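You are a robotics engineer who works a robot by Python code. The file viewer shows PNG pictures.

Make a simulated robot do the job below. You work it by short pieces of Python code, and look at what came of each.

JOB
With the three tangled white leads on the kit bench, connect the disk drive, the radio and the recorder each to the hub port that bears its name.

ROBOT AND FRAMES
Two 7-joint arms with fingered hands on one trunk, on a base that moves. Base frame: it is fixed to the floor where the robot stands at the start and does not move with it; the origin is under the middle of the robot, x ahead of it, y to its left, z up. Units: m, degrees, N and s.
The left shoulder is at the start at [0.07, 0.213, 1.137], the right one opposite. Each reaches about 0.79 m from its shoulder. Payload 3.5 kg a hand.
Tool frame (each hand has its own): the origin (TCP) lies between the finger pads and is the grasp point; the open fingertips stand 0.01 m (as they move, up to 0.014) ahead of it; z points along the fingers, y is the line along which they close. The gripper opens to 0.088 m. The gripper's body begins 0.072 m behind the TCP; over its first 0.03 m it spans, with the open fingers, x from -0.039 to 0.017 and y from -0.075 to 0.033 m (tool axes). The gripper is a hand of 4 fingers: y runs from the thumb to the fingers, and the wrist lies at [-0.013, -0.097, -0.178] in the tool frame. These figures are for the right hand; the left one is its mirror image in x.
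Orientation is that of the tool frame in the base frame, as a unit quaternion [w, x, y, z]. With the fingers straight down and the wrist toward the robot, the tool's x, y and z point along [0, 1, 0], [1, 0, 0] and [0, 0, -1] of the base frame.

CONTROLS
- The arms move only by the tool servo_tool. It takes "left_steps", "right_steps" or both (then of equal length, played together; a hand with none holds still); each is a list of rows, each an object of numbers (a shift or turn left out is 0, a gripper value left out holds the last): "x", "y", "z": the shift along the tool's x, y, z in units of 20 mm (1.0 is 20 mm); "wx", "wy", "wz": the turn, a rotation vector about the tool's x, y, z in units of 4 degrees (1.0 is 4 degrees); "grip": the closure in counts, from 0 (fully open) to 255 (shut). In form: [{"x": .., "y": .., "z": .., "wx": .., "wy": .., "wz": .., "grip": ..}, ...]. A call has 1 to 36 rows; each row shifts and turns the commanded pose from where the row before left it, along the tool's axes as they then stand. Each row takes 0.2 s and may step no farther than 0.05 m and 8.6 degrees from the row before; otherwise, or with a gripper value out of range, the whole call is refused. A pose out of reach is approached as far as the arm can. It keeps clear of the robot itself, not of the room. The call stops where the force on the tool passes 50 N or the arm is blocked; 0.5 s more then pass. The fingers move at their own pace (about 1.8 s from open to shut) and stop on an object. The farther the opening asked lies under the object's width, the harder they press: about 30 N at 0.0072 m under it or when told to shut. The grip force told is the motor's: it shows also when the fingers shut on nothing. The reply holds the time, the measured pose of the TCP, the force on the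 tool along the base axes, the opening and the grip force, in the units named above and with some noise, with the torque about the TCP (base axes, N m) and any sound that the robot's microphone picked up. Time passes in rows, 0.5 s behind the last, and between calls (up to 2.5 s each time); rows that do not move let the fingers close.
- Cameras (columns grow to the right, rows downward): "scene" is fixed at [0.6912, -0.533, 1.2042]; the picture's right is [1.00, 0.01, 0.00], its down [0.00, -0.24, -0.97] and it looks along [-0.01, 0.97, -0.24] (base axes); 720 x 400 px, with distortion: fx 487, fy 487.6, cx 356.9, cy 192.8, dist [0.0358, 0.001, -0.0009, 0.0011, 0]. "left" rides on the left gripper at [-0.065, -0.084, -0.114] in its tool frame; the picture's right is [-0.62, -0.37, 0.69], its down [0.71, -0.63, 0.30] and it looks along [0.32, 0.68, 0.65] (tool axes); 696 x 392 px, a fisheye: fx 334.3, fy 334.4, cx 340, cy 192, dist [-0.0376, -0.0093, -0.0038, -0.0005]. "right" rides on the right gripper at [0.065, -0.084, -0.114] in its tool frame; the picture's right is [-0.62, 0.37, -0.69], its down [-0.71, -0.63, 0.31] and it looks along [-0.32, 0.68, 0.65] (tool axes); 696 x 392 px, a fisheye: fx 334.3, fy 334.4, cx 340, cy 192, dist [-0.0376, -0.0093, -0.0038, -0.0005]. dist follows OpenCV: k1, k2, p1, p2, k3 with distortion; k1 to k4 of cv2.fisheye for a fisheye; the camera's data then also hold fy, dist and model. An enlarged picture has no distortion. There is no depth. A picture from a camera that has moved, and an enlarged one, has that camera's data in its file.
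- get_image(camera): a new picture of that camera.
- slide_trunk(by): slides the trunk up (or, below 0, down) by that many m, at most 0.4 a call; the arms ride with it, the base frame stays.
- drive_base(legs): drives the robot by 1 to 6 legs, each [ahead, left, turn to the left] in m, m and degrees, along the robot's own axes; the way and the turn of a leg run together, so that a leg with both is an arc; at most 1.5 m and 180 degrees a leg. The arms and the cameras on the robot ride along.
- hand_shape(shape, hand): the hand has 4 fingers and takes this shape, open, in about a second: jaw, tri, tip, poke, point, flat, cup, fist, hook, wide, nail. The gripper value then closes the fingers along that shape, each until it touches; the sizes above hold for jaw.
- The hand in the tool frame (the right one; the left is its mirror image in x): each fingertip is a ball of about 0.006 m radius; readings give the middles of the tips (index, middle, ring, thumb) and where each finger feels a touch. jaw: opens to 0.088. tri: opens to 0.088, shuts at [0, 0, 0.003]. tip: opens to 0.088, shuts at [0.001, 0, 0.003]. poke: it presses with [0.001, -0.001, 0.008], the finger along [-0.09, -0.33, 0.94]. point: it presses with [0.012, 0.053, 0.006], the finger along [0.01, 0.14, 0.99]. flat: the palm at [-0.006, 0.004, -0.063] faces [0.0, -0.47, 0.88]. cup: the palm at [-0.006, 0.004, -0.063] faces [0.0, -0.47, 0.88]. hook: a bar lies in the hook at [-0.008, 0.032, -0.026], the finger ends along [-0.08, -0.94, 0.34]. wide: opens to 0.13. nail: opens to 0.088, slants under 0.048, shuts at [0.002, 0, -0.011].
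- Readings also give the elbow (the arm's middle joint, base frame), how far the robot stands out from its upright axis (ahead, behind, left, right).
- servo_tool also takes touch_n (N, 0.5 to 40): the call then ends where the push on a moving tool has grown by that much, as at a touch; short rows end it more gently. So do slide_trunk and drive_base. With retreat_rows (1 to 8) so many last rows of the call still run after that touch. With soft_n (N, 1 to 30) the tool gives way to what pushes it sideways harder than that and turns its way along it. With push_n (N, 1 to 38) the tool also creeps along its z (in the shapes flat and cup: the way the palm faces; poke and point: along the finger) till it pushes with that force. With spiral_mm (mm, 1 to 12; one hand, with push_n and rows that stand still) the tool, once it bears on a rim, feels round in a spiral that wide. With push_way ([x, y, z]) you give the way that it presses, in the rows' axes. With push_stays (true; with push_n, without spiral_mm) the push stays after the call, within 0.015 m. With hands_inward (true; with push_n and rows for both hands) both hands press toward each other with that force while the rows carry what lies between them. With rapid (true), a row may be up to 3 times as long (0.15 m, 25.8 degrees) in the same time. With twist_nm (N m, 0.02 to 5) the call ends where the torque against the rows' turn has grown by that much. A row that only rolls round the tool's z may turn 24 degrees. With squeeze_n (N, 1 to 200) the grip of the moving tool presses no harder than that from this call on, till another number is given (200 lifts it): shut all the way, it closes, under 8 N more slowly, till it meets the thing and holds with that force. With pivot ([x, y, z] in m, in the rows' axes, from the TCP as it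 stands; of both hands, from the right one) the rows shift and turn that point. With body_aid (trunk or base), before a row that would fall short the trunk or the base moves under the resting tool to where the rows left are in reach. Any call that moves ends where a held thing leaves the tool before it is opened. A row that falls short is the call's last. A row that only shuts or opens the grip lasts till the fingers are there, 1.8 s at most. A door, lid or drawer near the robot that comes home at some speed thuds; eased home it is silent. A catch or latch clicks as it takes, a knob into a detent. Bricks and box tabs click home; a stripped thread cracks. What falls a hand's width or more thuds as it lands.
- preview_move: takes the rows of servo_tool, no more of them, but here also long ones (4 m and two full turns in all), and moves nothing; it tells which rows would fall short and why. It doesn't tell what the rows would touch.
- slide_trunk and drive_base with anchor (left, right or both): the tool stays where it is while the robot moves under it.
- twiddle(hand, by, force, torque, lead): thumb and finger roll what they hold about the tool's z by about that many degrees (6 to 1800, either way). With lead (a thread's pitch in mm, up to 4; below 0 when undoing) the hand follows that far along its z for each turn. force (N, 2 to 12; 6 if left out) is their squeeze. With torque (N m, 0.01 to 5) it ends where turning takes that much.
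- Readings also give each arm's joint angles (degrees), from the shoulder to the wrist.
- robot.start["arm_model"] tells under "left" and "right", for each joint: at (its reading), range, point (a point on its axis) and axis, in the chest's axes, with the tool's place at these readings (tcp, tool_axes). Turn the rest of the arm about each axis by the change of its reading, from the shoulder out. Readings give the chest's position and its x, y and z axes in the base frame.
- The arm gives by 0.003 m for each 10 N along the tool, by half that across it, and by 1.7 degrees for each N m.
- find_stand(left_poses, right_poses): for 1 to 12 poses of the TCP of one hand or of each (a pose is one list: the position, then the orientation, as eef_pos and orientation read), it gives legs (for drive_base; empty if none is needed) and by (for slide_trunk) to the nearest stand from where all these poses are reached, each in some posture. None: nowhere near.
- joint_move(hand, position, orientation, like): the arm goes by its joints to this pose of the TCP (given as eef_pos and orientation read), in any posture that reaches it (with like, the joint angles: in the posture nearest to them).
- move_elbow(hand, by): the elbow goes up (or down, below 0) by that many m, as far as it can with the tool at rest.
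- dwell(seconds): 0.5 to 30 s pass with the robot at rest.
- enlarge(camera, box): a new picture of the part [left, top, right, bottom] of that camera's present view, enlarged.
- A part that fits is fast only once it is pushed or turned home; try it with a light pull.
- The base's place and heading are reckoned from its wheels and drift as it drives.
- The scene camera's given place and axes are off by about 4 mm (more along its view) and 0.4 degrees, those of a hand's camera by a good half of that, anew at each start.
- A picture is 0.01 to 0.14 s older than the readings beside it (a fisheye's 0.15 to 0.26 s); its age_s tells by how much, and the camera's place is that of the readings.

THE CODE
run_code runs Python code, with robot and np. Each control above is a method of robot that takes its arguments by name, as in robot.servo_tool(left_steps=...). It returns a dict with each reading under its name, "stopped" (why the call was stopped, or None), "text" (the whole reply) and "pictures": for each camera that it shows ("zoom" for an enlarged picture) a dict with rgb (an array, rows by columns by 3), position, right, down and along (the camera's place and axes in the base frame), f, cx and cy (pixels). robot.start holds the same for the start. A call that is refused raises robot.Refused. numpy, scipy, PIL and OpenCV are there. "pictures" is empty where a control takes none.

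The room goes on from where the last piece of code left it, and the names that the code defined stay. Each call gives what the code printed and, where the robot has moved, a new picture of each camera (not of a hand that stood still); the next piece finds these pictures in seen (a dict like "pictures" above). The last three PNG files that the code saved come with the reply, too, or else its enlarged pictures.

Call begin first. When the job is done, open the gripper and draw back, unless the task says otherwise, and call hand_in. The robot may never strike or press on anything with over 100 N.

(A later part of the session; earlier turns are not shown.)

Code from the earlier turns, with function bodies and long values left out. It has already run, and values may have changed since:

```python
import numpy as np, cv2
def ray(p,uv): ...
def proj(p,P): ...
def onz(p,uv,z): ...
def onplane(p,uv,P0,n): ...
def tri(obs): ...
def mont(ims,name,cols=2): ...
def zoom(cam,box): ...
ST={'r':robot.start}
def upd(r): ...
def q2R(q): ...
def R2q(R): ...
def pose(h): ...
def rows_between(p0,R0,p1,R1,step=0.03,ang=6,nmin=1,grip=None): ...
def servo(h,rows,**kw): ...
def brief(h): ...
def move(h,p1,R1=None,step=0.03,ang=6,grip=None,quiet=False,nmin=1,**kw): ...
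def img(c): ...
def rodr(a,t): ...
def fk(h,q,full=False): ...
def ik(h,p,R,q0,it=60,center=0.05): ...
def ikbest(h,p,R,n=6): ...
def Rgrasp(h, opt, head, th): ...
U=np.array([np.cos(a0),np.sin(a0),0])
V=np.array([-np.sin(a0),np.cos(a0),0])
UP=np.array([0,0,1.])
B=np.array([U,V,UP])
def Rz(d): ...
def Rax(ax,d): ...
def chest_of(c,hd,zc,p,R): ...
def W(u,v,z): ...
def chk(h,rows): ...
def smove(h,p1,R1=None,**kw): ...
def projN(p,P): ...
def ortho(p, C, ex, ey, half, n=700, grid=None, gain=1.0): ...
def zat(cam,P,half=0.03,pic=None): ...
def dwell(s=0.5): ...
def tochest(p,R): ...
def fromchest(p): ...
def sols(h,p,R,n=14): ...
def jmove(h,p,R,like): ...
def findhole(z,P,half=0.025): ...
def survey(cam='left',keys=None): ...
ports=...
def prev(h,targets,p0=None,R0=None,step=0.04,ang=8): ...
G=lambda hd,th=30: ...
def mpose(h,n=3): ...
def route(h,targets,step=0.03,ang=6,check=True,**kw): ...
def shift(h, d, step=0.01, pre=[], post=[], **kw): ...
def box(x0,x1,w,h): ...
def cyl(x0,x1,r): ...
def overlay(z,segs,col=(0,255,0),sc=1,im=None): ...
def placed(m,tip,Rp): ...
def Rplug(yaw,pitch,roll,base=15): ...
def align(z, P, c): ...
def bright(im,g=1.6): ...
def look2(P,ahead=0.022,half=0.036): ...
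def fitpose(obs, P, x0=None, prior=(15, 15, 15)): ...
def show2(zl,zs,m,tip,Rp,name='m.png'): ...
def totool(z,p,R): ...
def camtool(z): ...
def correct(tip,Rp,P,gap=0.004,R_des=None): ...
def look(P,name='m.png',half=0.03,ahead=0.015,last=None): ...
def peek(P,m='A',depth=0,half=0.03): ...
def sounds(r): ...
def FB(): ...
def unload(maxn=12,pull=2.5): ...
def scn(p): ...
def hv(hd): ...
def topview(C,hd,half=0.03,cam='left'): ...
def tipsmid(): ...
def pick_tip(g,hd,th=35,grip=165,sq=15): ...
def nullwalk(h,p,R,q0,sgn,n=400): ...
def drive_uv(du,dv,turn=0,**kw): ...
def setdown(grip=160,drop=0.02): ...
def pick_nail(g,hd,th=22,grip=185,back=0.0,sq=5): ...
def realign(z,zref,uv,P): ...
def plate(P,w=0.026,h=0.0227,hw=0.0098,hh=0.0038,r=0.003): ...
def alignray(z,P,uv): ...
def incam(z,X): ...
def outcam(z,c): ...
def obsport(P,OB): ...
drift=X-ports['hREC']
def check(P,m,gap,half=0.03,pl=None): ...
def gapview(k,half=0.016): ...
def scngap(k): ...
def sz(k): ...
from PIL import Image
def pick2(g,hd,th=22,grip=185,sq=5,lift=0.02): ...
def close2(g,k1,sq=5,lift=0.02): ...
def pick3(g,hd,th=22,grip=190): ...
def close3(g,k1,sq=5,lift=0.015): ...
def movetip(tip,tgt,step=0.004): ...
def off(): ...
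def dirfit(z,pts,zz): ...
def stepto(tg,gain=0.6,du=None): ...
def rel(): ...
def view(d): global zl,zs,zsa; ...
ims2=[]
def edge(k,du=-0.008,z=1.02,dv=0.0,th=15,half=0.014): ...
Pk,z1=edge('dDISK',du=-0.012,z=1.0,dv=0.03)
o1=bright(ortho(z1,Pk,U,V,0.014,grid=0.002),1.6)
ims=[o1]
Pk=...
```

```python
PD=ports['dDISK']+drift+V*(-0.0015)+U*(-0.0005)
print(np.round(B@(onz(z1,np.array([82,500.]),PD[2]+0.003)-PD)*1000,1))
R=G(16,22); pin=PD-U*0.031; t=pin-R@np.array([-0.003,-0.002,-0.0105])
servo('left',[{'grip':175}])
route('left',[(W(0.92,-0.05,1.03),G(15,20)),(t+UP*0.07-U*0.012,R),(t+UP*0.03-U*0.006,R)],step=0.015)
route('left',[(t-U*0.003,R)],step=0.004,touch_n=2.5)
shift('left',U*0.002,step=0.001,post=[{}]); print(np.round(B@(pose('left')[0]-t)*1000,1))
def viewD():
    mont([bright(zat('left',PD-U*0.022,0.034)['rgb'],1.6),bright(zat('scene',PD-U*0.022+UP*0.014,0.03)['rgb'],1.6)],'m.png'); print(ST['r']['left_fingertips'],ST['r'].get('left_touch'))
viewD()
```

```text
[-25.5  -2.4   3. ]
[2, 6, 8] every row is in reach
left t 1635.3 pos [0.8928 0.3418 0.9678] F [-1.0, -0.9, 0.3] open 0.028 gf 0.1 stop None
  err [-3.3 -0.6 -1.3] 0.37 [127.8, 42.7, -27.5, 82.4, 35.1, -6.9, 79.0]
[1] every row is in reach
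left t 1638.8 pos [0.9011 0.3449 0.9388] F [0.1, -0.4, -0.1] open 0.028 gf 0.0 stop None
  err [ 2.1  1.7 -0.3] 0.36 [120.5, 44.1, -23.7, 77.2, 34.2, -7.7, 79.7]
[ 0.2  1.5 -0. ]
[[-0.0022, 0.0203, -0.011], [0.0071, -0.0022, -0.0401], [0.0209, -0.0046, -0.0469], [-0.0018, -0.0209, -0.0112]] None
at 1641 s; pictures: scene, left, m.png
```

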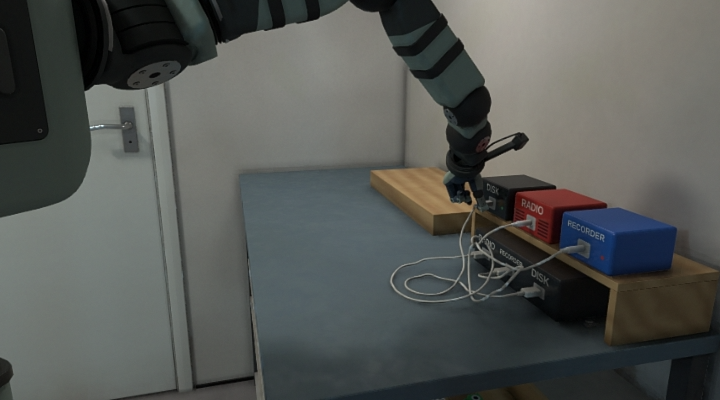

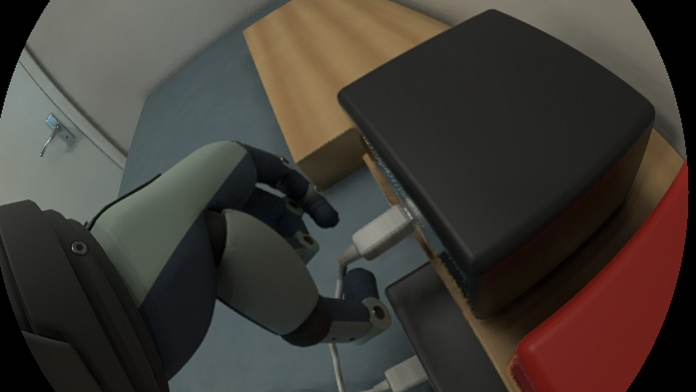

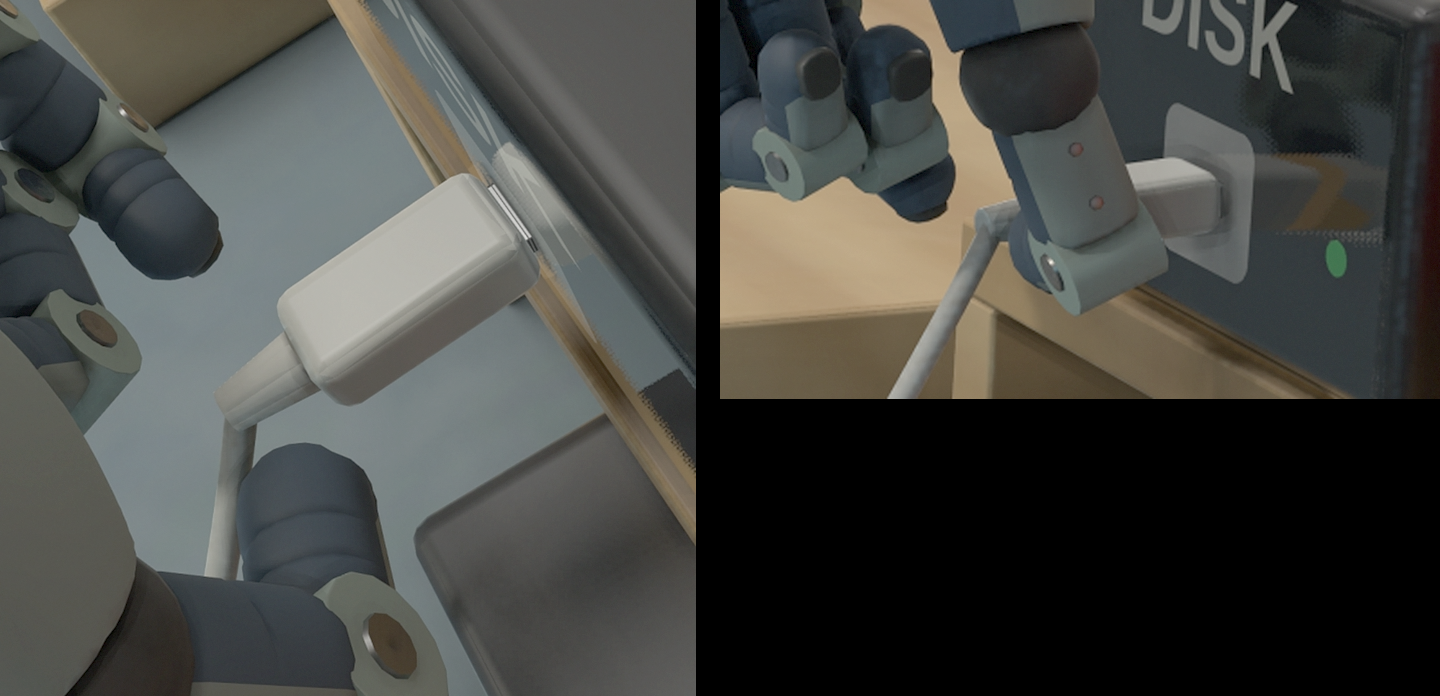

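```python
shift('left',-U*0.0015-V*0.001+UP*0.0005,step=0.001,post=[{}]); print(np.round(B@(pose('left')[0]-t)*1000,1))
r=servo('left',[{'grip':255}]+[{}]*4,squeeze_n=5); print(np.round(B@(pose('left')[0]-t)*1000,1),np.round(FB(),1),r['left_opening'],r['left_fingertips'],r.get('left_touch'))
k1=[bright(zat('left',PD-U*0.022,0.034)['rgb'],1.6),bright(zat('scene',PD-U*0.022+UP*0.014,0.03)['rgb'],1.6)]
if np.linalg.norm(FB()[1:])<4:
    r=shift('left',U*0.014,step=0.0007,touch_n=13,squeeze_n=8); print(np.round(B@(pose('left')[0]-t)*1000,1),np.round(FB(),1),sounds(r),r['stopped'])
mont(k1+[bright(zat('left',PD-U*0.022,0.034)['rgb'],1.6),bright(zat('scene',PD-U*0.022+UP*0.014,0.03)['rgb'],1.6)],'m.png')
```

```text
[-0.2  0.9  0.5]
[-0.2  1.   0.4] [ 0.7 -0.6  0.3] 0.0011 [[-0.0029, 0.0044, -0.01], [0.0073, -0.0032, -0.0466], [0.0209, -0.0056, -0.0506], [-0.0014, -0.0092, -0.0117]] [[-0.0035, 0.0005, -0.01], None, None, [-0.0025, -0.006, -0.011]]
[ 0.2  1.9 -0.4] [-5.2 -0.1  0.1] [] stopped in row 17 (left hand): the force on the tool changed by as much as was asked; the commanded pose now lies on the row's line, as far along as the tool got
at 1651 s; pictures: scene, left, m.png
```

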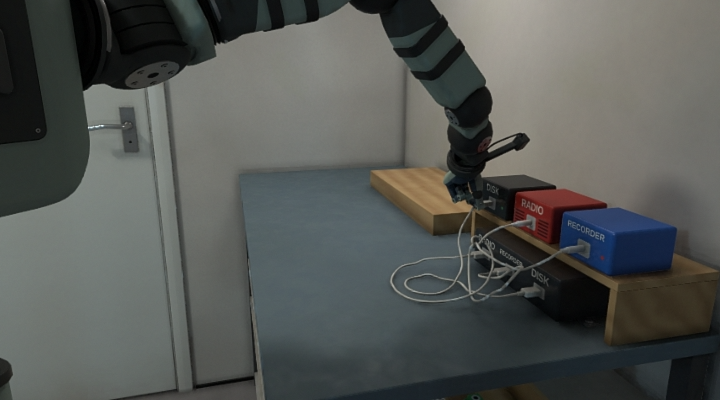

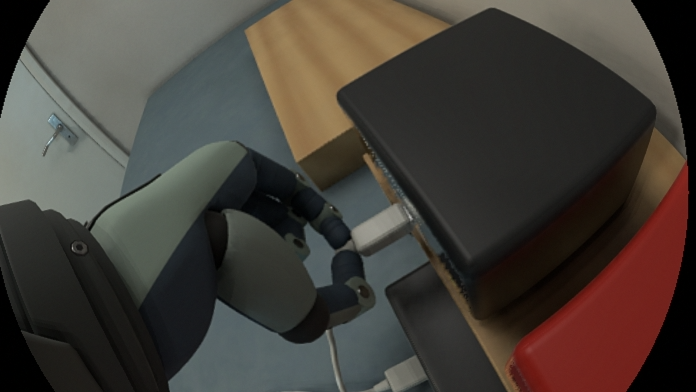

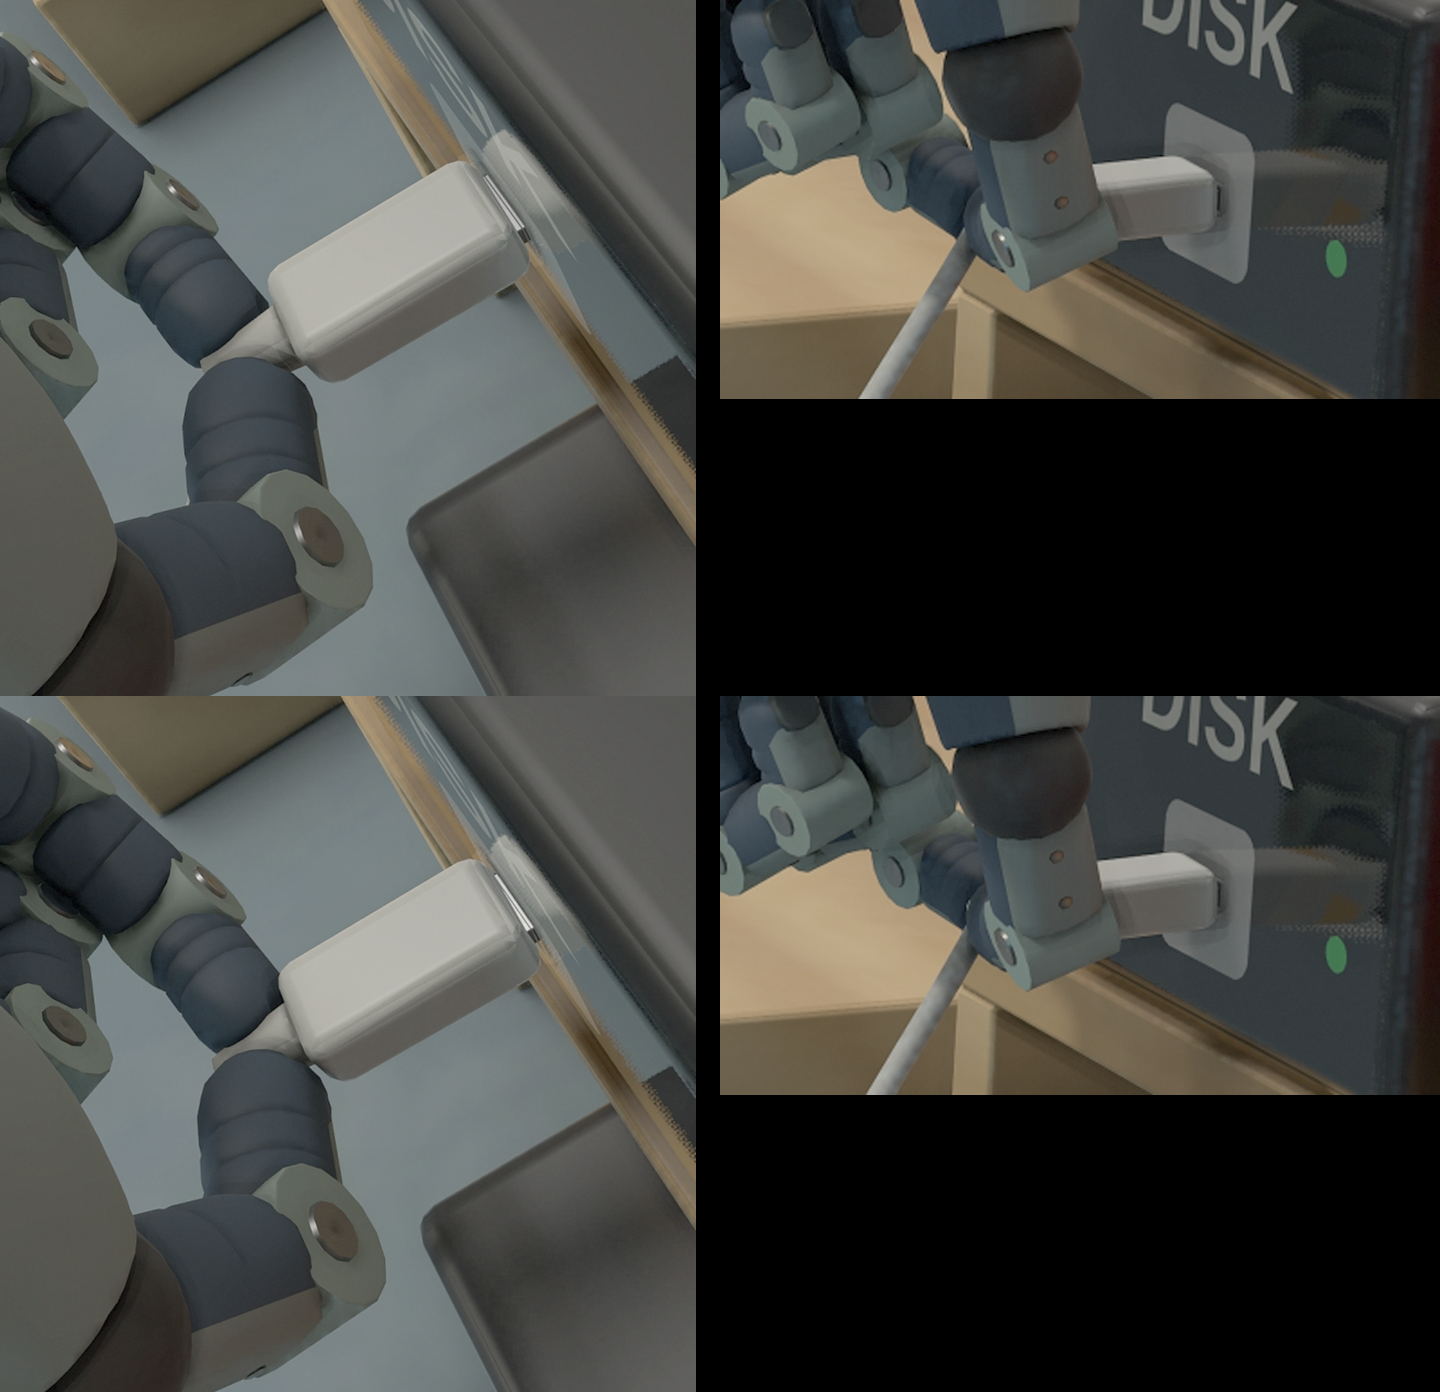

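```python
def yawD():
    zz=zat('left',PD-U*0.015,0.025); return zz,bright(ortho(zz,PD-U*0.012,U,V,0.02,grid=0.002),1.6)
for k in range(2):
    r=shift('left',-V*0.001+U*0.0008+UP*0.0002,step=0.0007,post=[{},{}]); print(np.round(B@(pose('left')[0]-t)*1000,1),np.round(FB(),1),sounds(r))
zz,o=yawD()
mont([o,bright(zat('scene',PD-U*0.022+UP*0.014,0.03)['rgb'],1.6)],'m.png')
```

```text
[1.  1.1 1.7] [-7.1  1.  -0.3] []
[1.1 0.7 2.1] [-7.6  1.7  0.6] []
at 1657 s; pictures: scene, m.png
```

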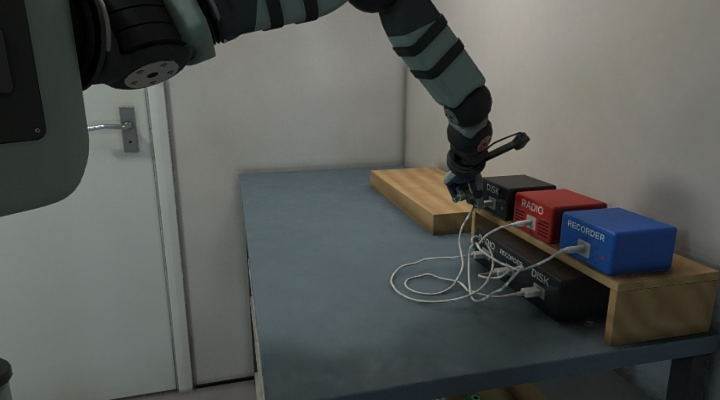

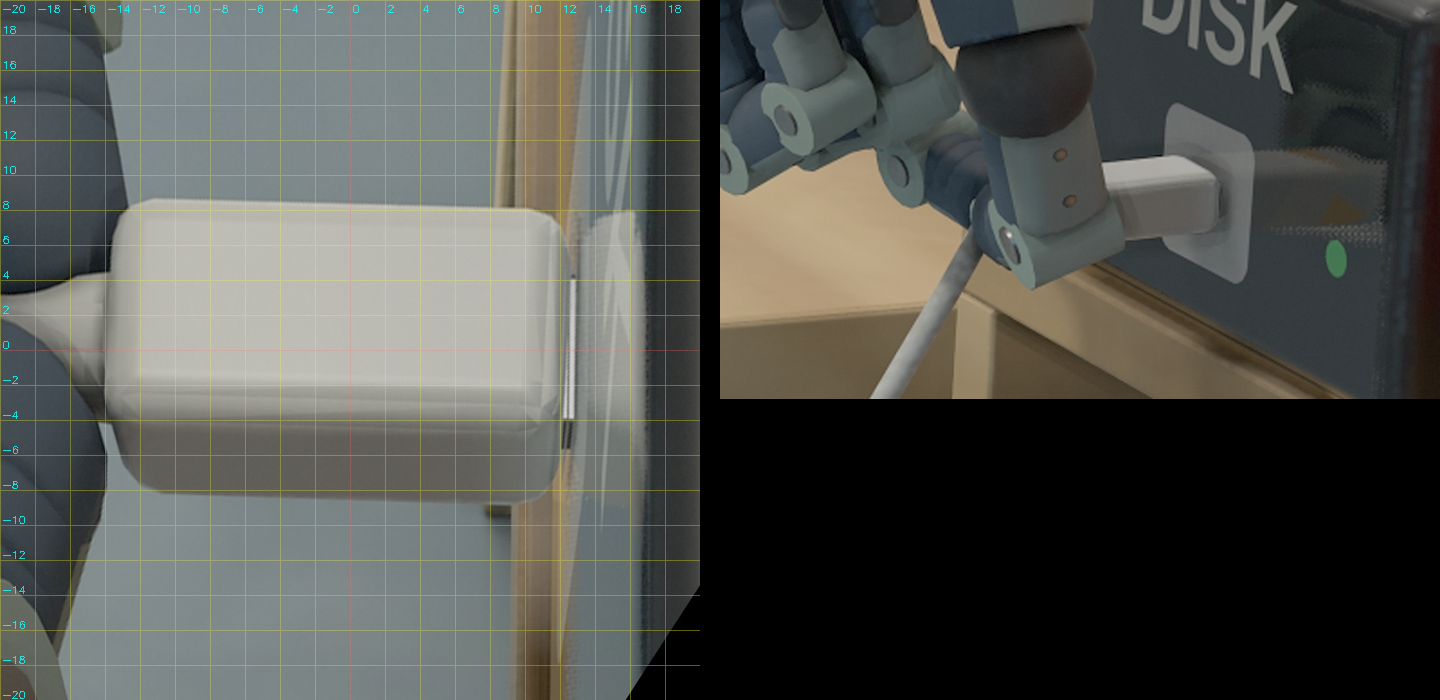

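```python
r=shift('left',U*0.006-V*0.0008,step=0.0006,touch_n=8); print(np.round(B@(pose('left')[0]-t)*1000,1),np.round(FB(),1),sounds(r),r['stopped'])
zz,o=yawD()
for i in range(5):
    if FB()[0]>-3: break
    r=shift('left',-U*0.0012,step=0.001,post=[{},{}]); print(np.round(B@(pose('left')[0]-t)*1000,1),np.round(FB(),1),sounds(r))
r=servo('left',[{'grip':175}]); print(sounds(r),np.round(FB(),1))
shift('left',-U*0.003+UP*0.003,step=0.002,post=[{}])
zz2,o2=yawD()
mont([o,o2,bright(zat('scene',PD-U*0.022+UP*0.014,0.03)['rgb'],1.6)],'m.png')
```

```text
[ 1.1 -0.8  1.1] [-5.8  0.1  0.7] [] stopped in row 11 (left hand): the force on the tool changed by as much as was asked; the commanded pose now lies on the row's line, as far along as the tool got
[ 0.8 -0.7  1.6] [-4.1 -0.6  1. ] []
[-0.2 -0.7  1.5] [-3.  -0.3 -0.1] []
[] [0.5 0.3 0.9]
at 1669 s; pictures: scene, left, m.png
```

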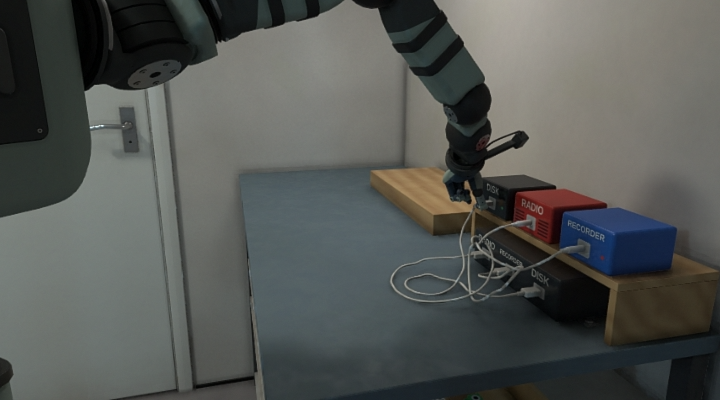

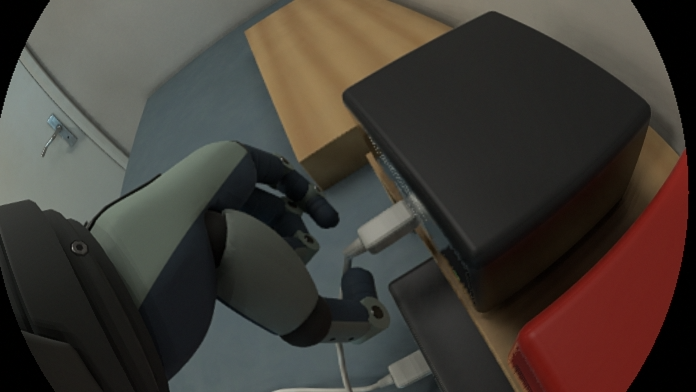

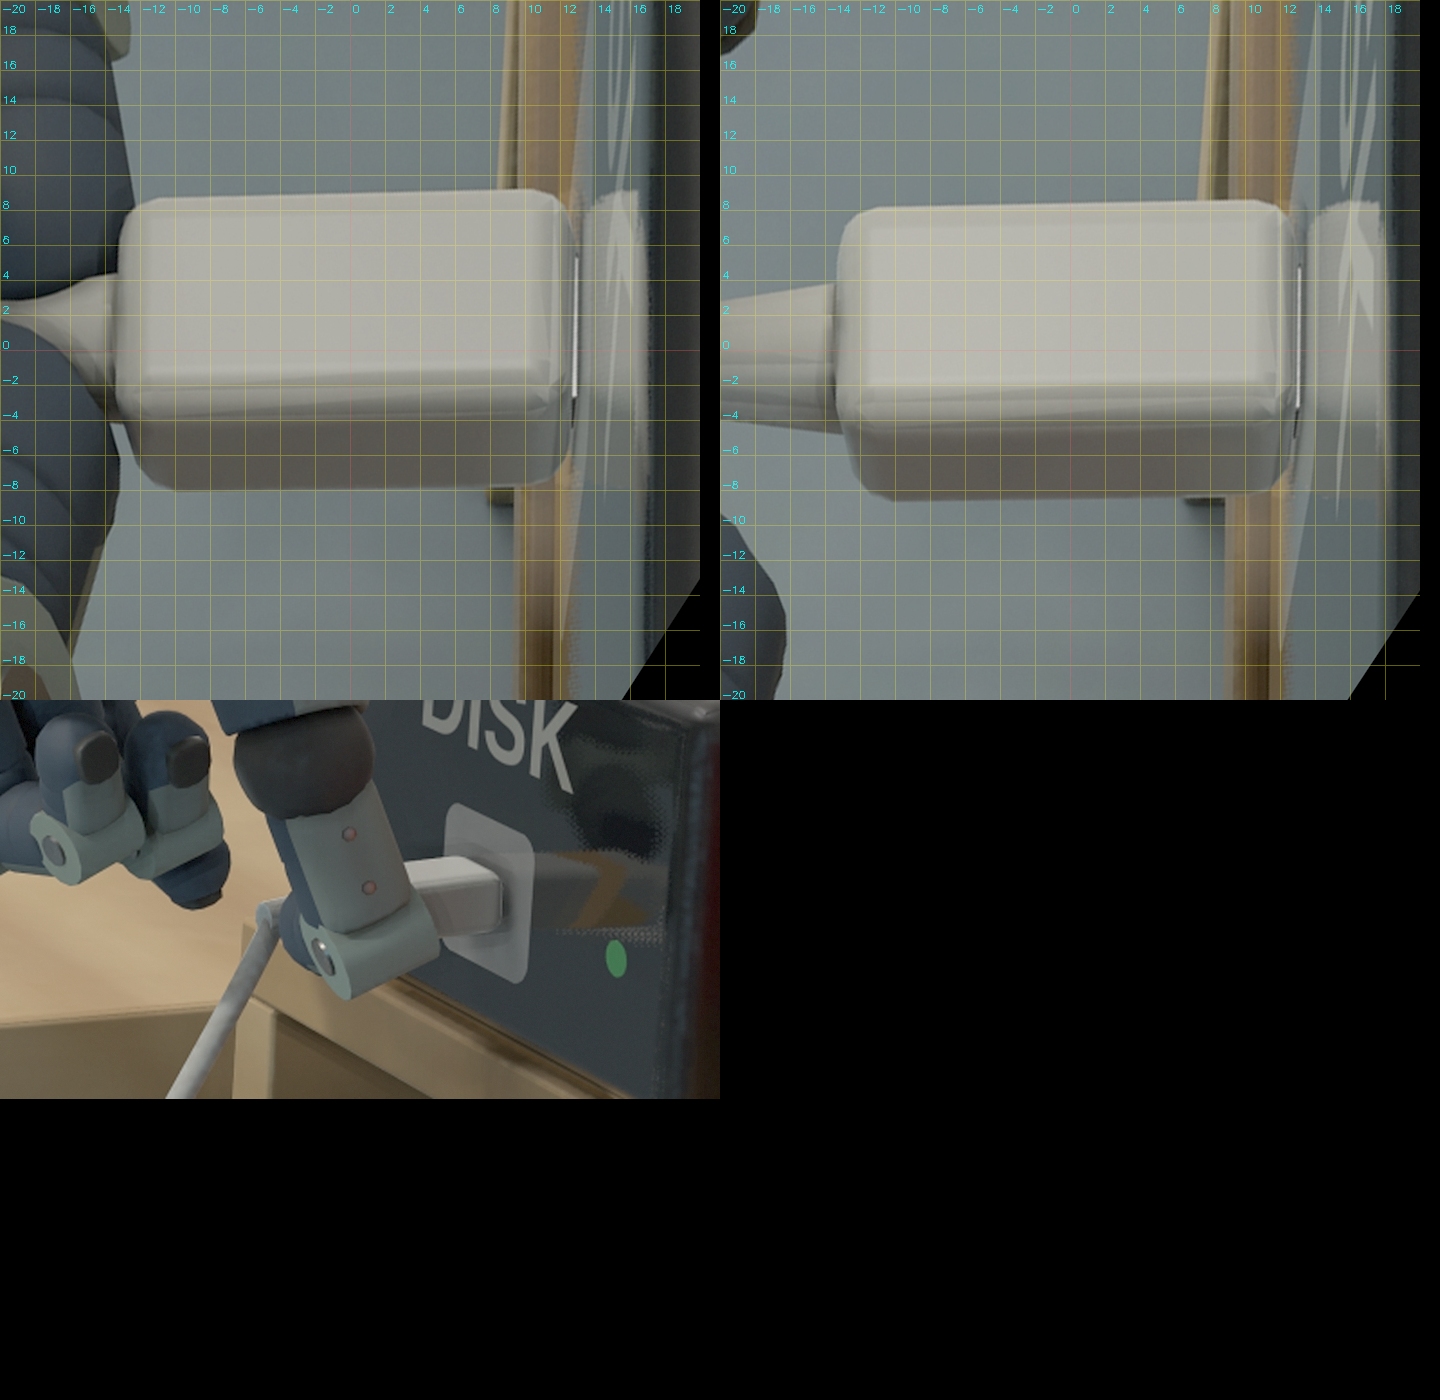

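```python
shift('left',UP*0.04-U*0.01,step=0.006,touch_n=3)
route('left',[(W(0.86,0.10,1.04),G(15,22)),(W(0.76,0.12,1.07),G(15,22))],step=0.02)
servo('left',[{'grip':0}]); r=dwell(8); print(sounds(r),r['left_opening'],r['right_opening'])
ims2=[]
for k in ['hRADIO','hREC','hDISK','dDISK','dRADIO','dREC']:
    Pk=ports[k]+drift; ims2.append(bright(zat('scene',Pk-U*0.014+UP*0.013,0.022)['rgb'],1.6))
mont(ims2,'m2.png',2)
a=zat('scene',W(0.90,-0.02,0.91),0.13); Image.fromarray(bright(a['rgb'],1.3)).resize((1440,798)).save('m.png')
```

```text
[3, 6] every row is in reach
left t 1677.1 pos [0.7025 0.3113 1.0701] F [0.7, 0.3, -0.7] open 0.0278 gf 0.0 stop None
  err [-0.5 -1.3  0.1] 0.13 [153.4, 15.6, -63.2, 134.1, 13.2, 9.8, 80.7]
[] 0.0862 0.0812
at 1691 s; pictures: scene, left, m2.png, m.png
```

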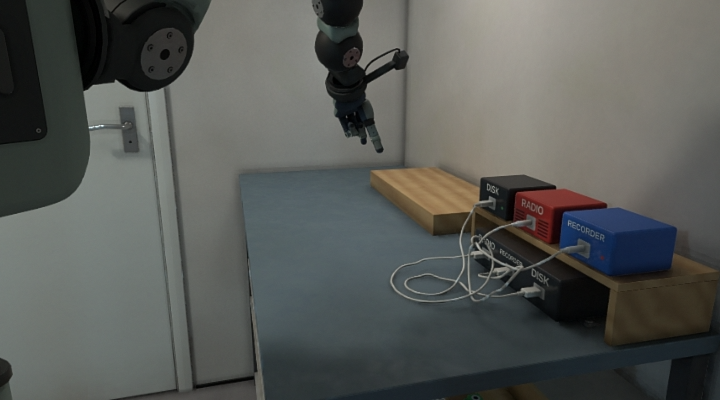

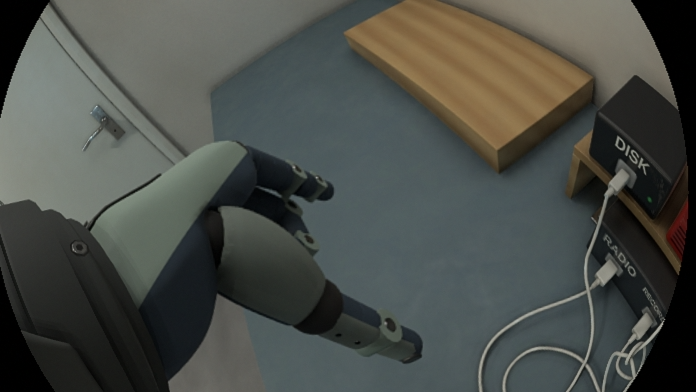

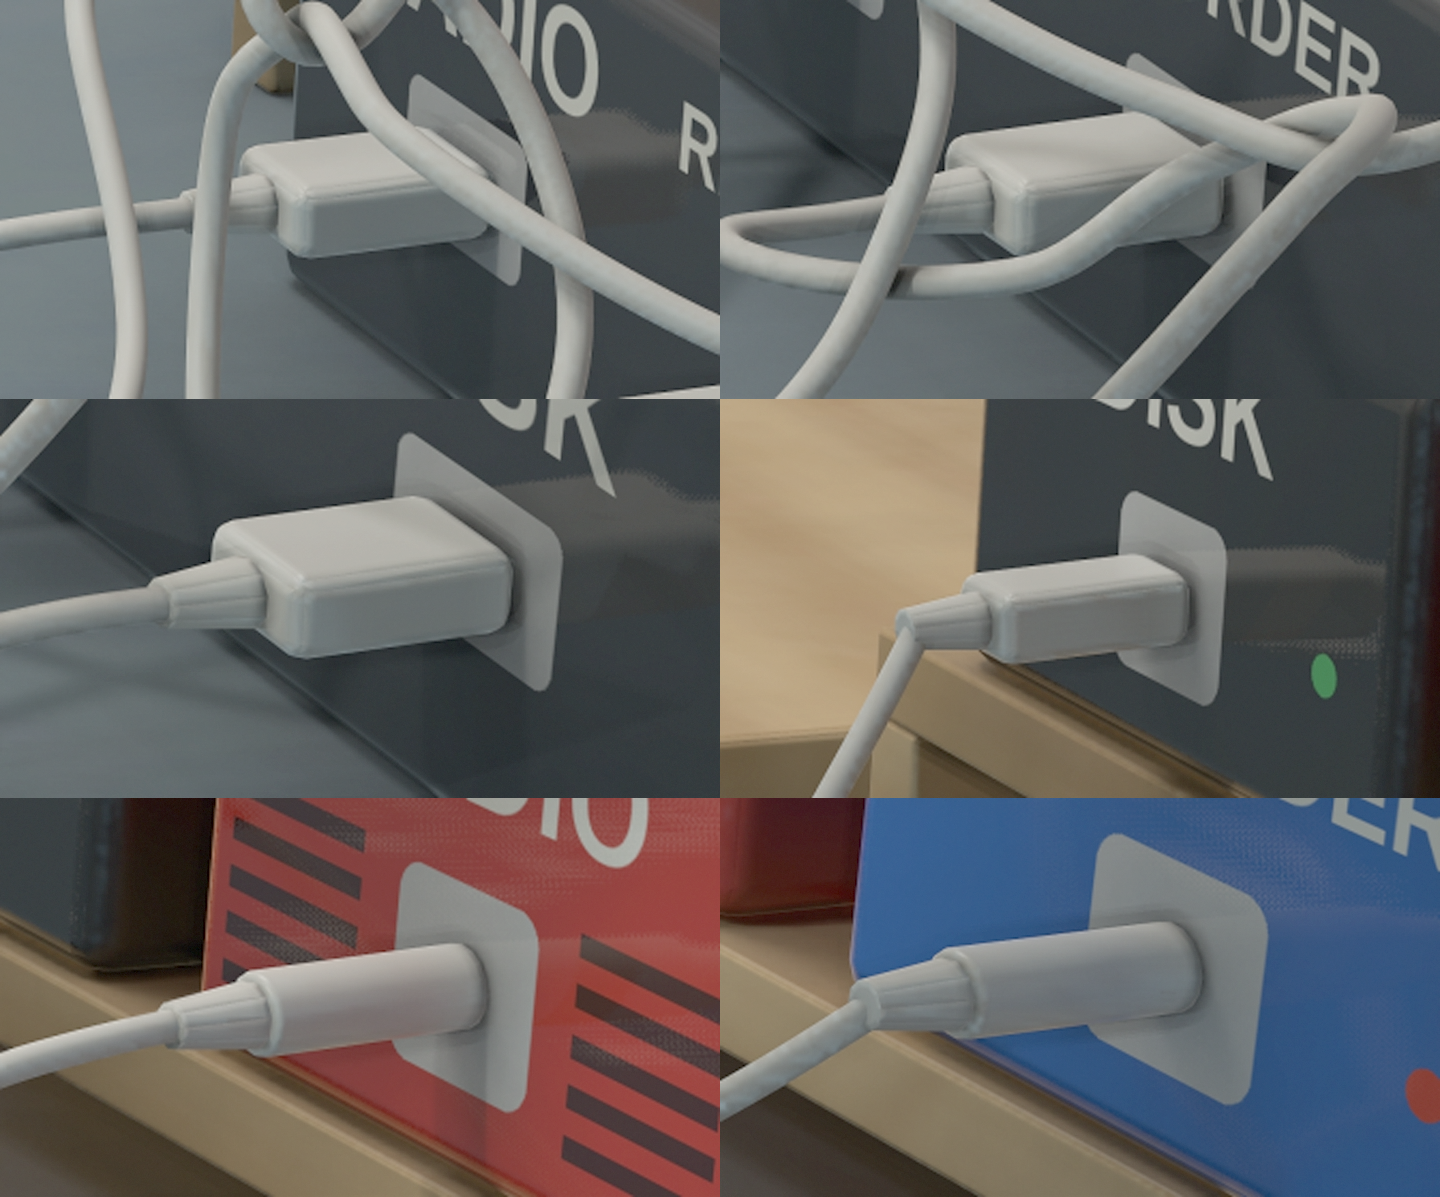

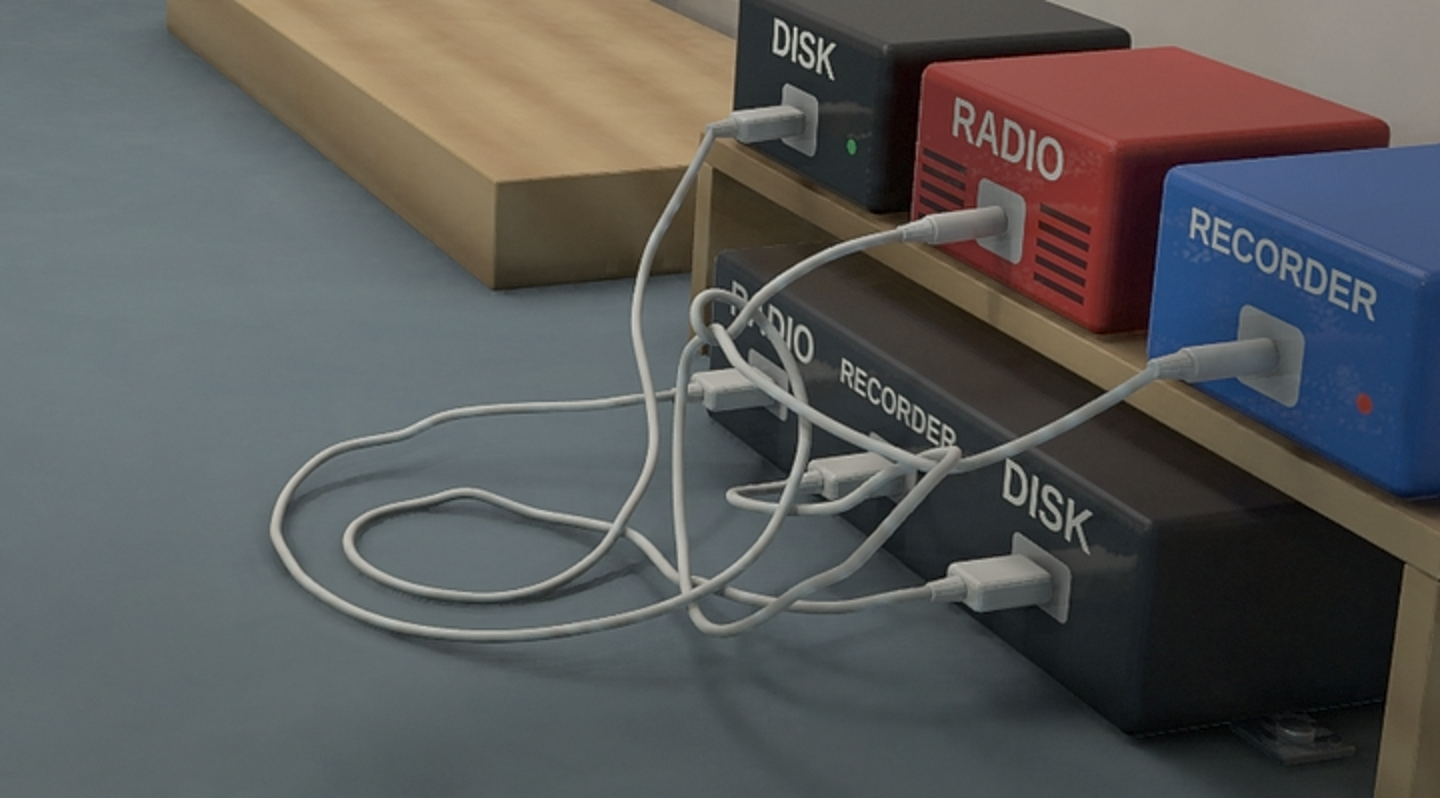

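Request:
hand_in()

```text
Handed in.
```

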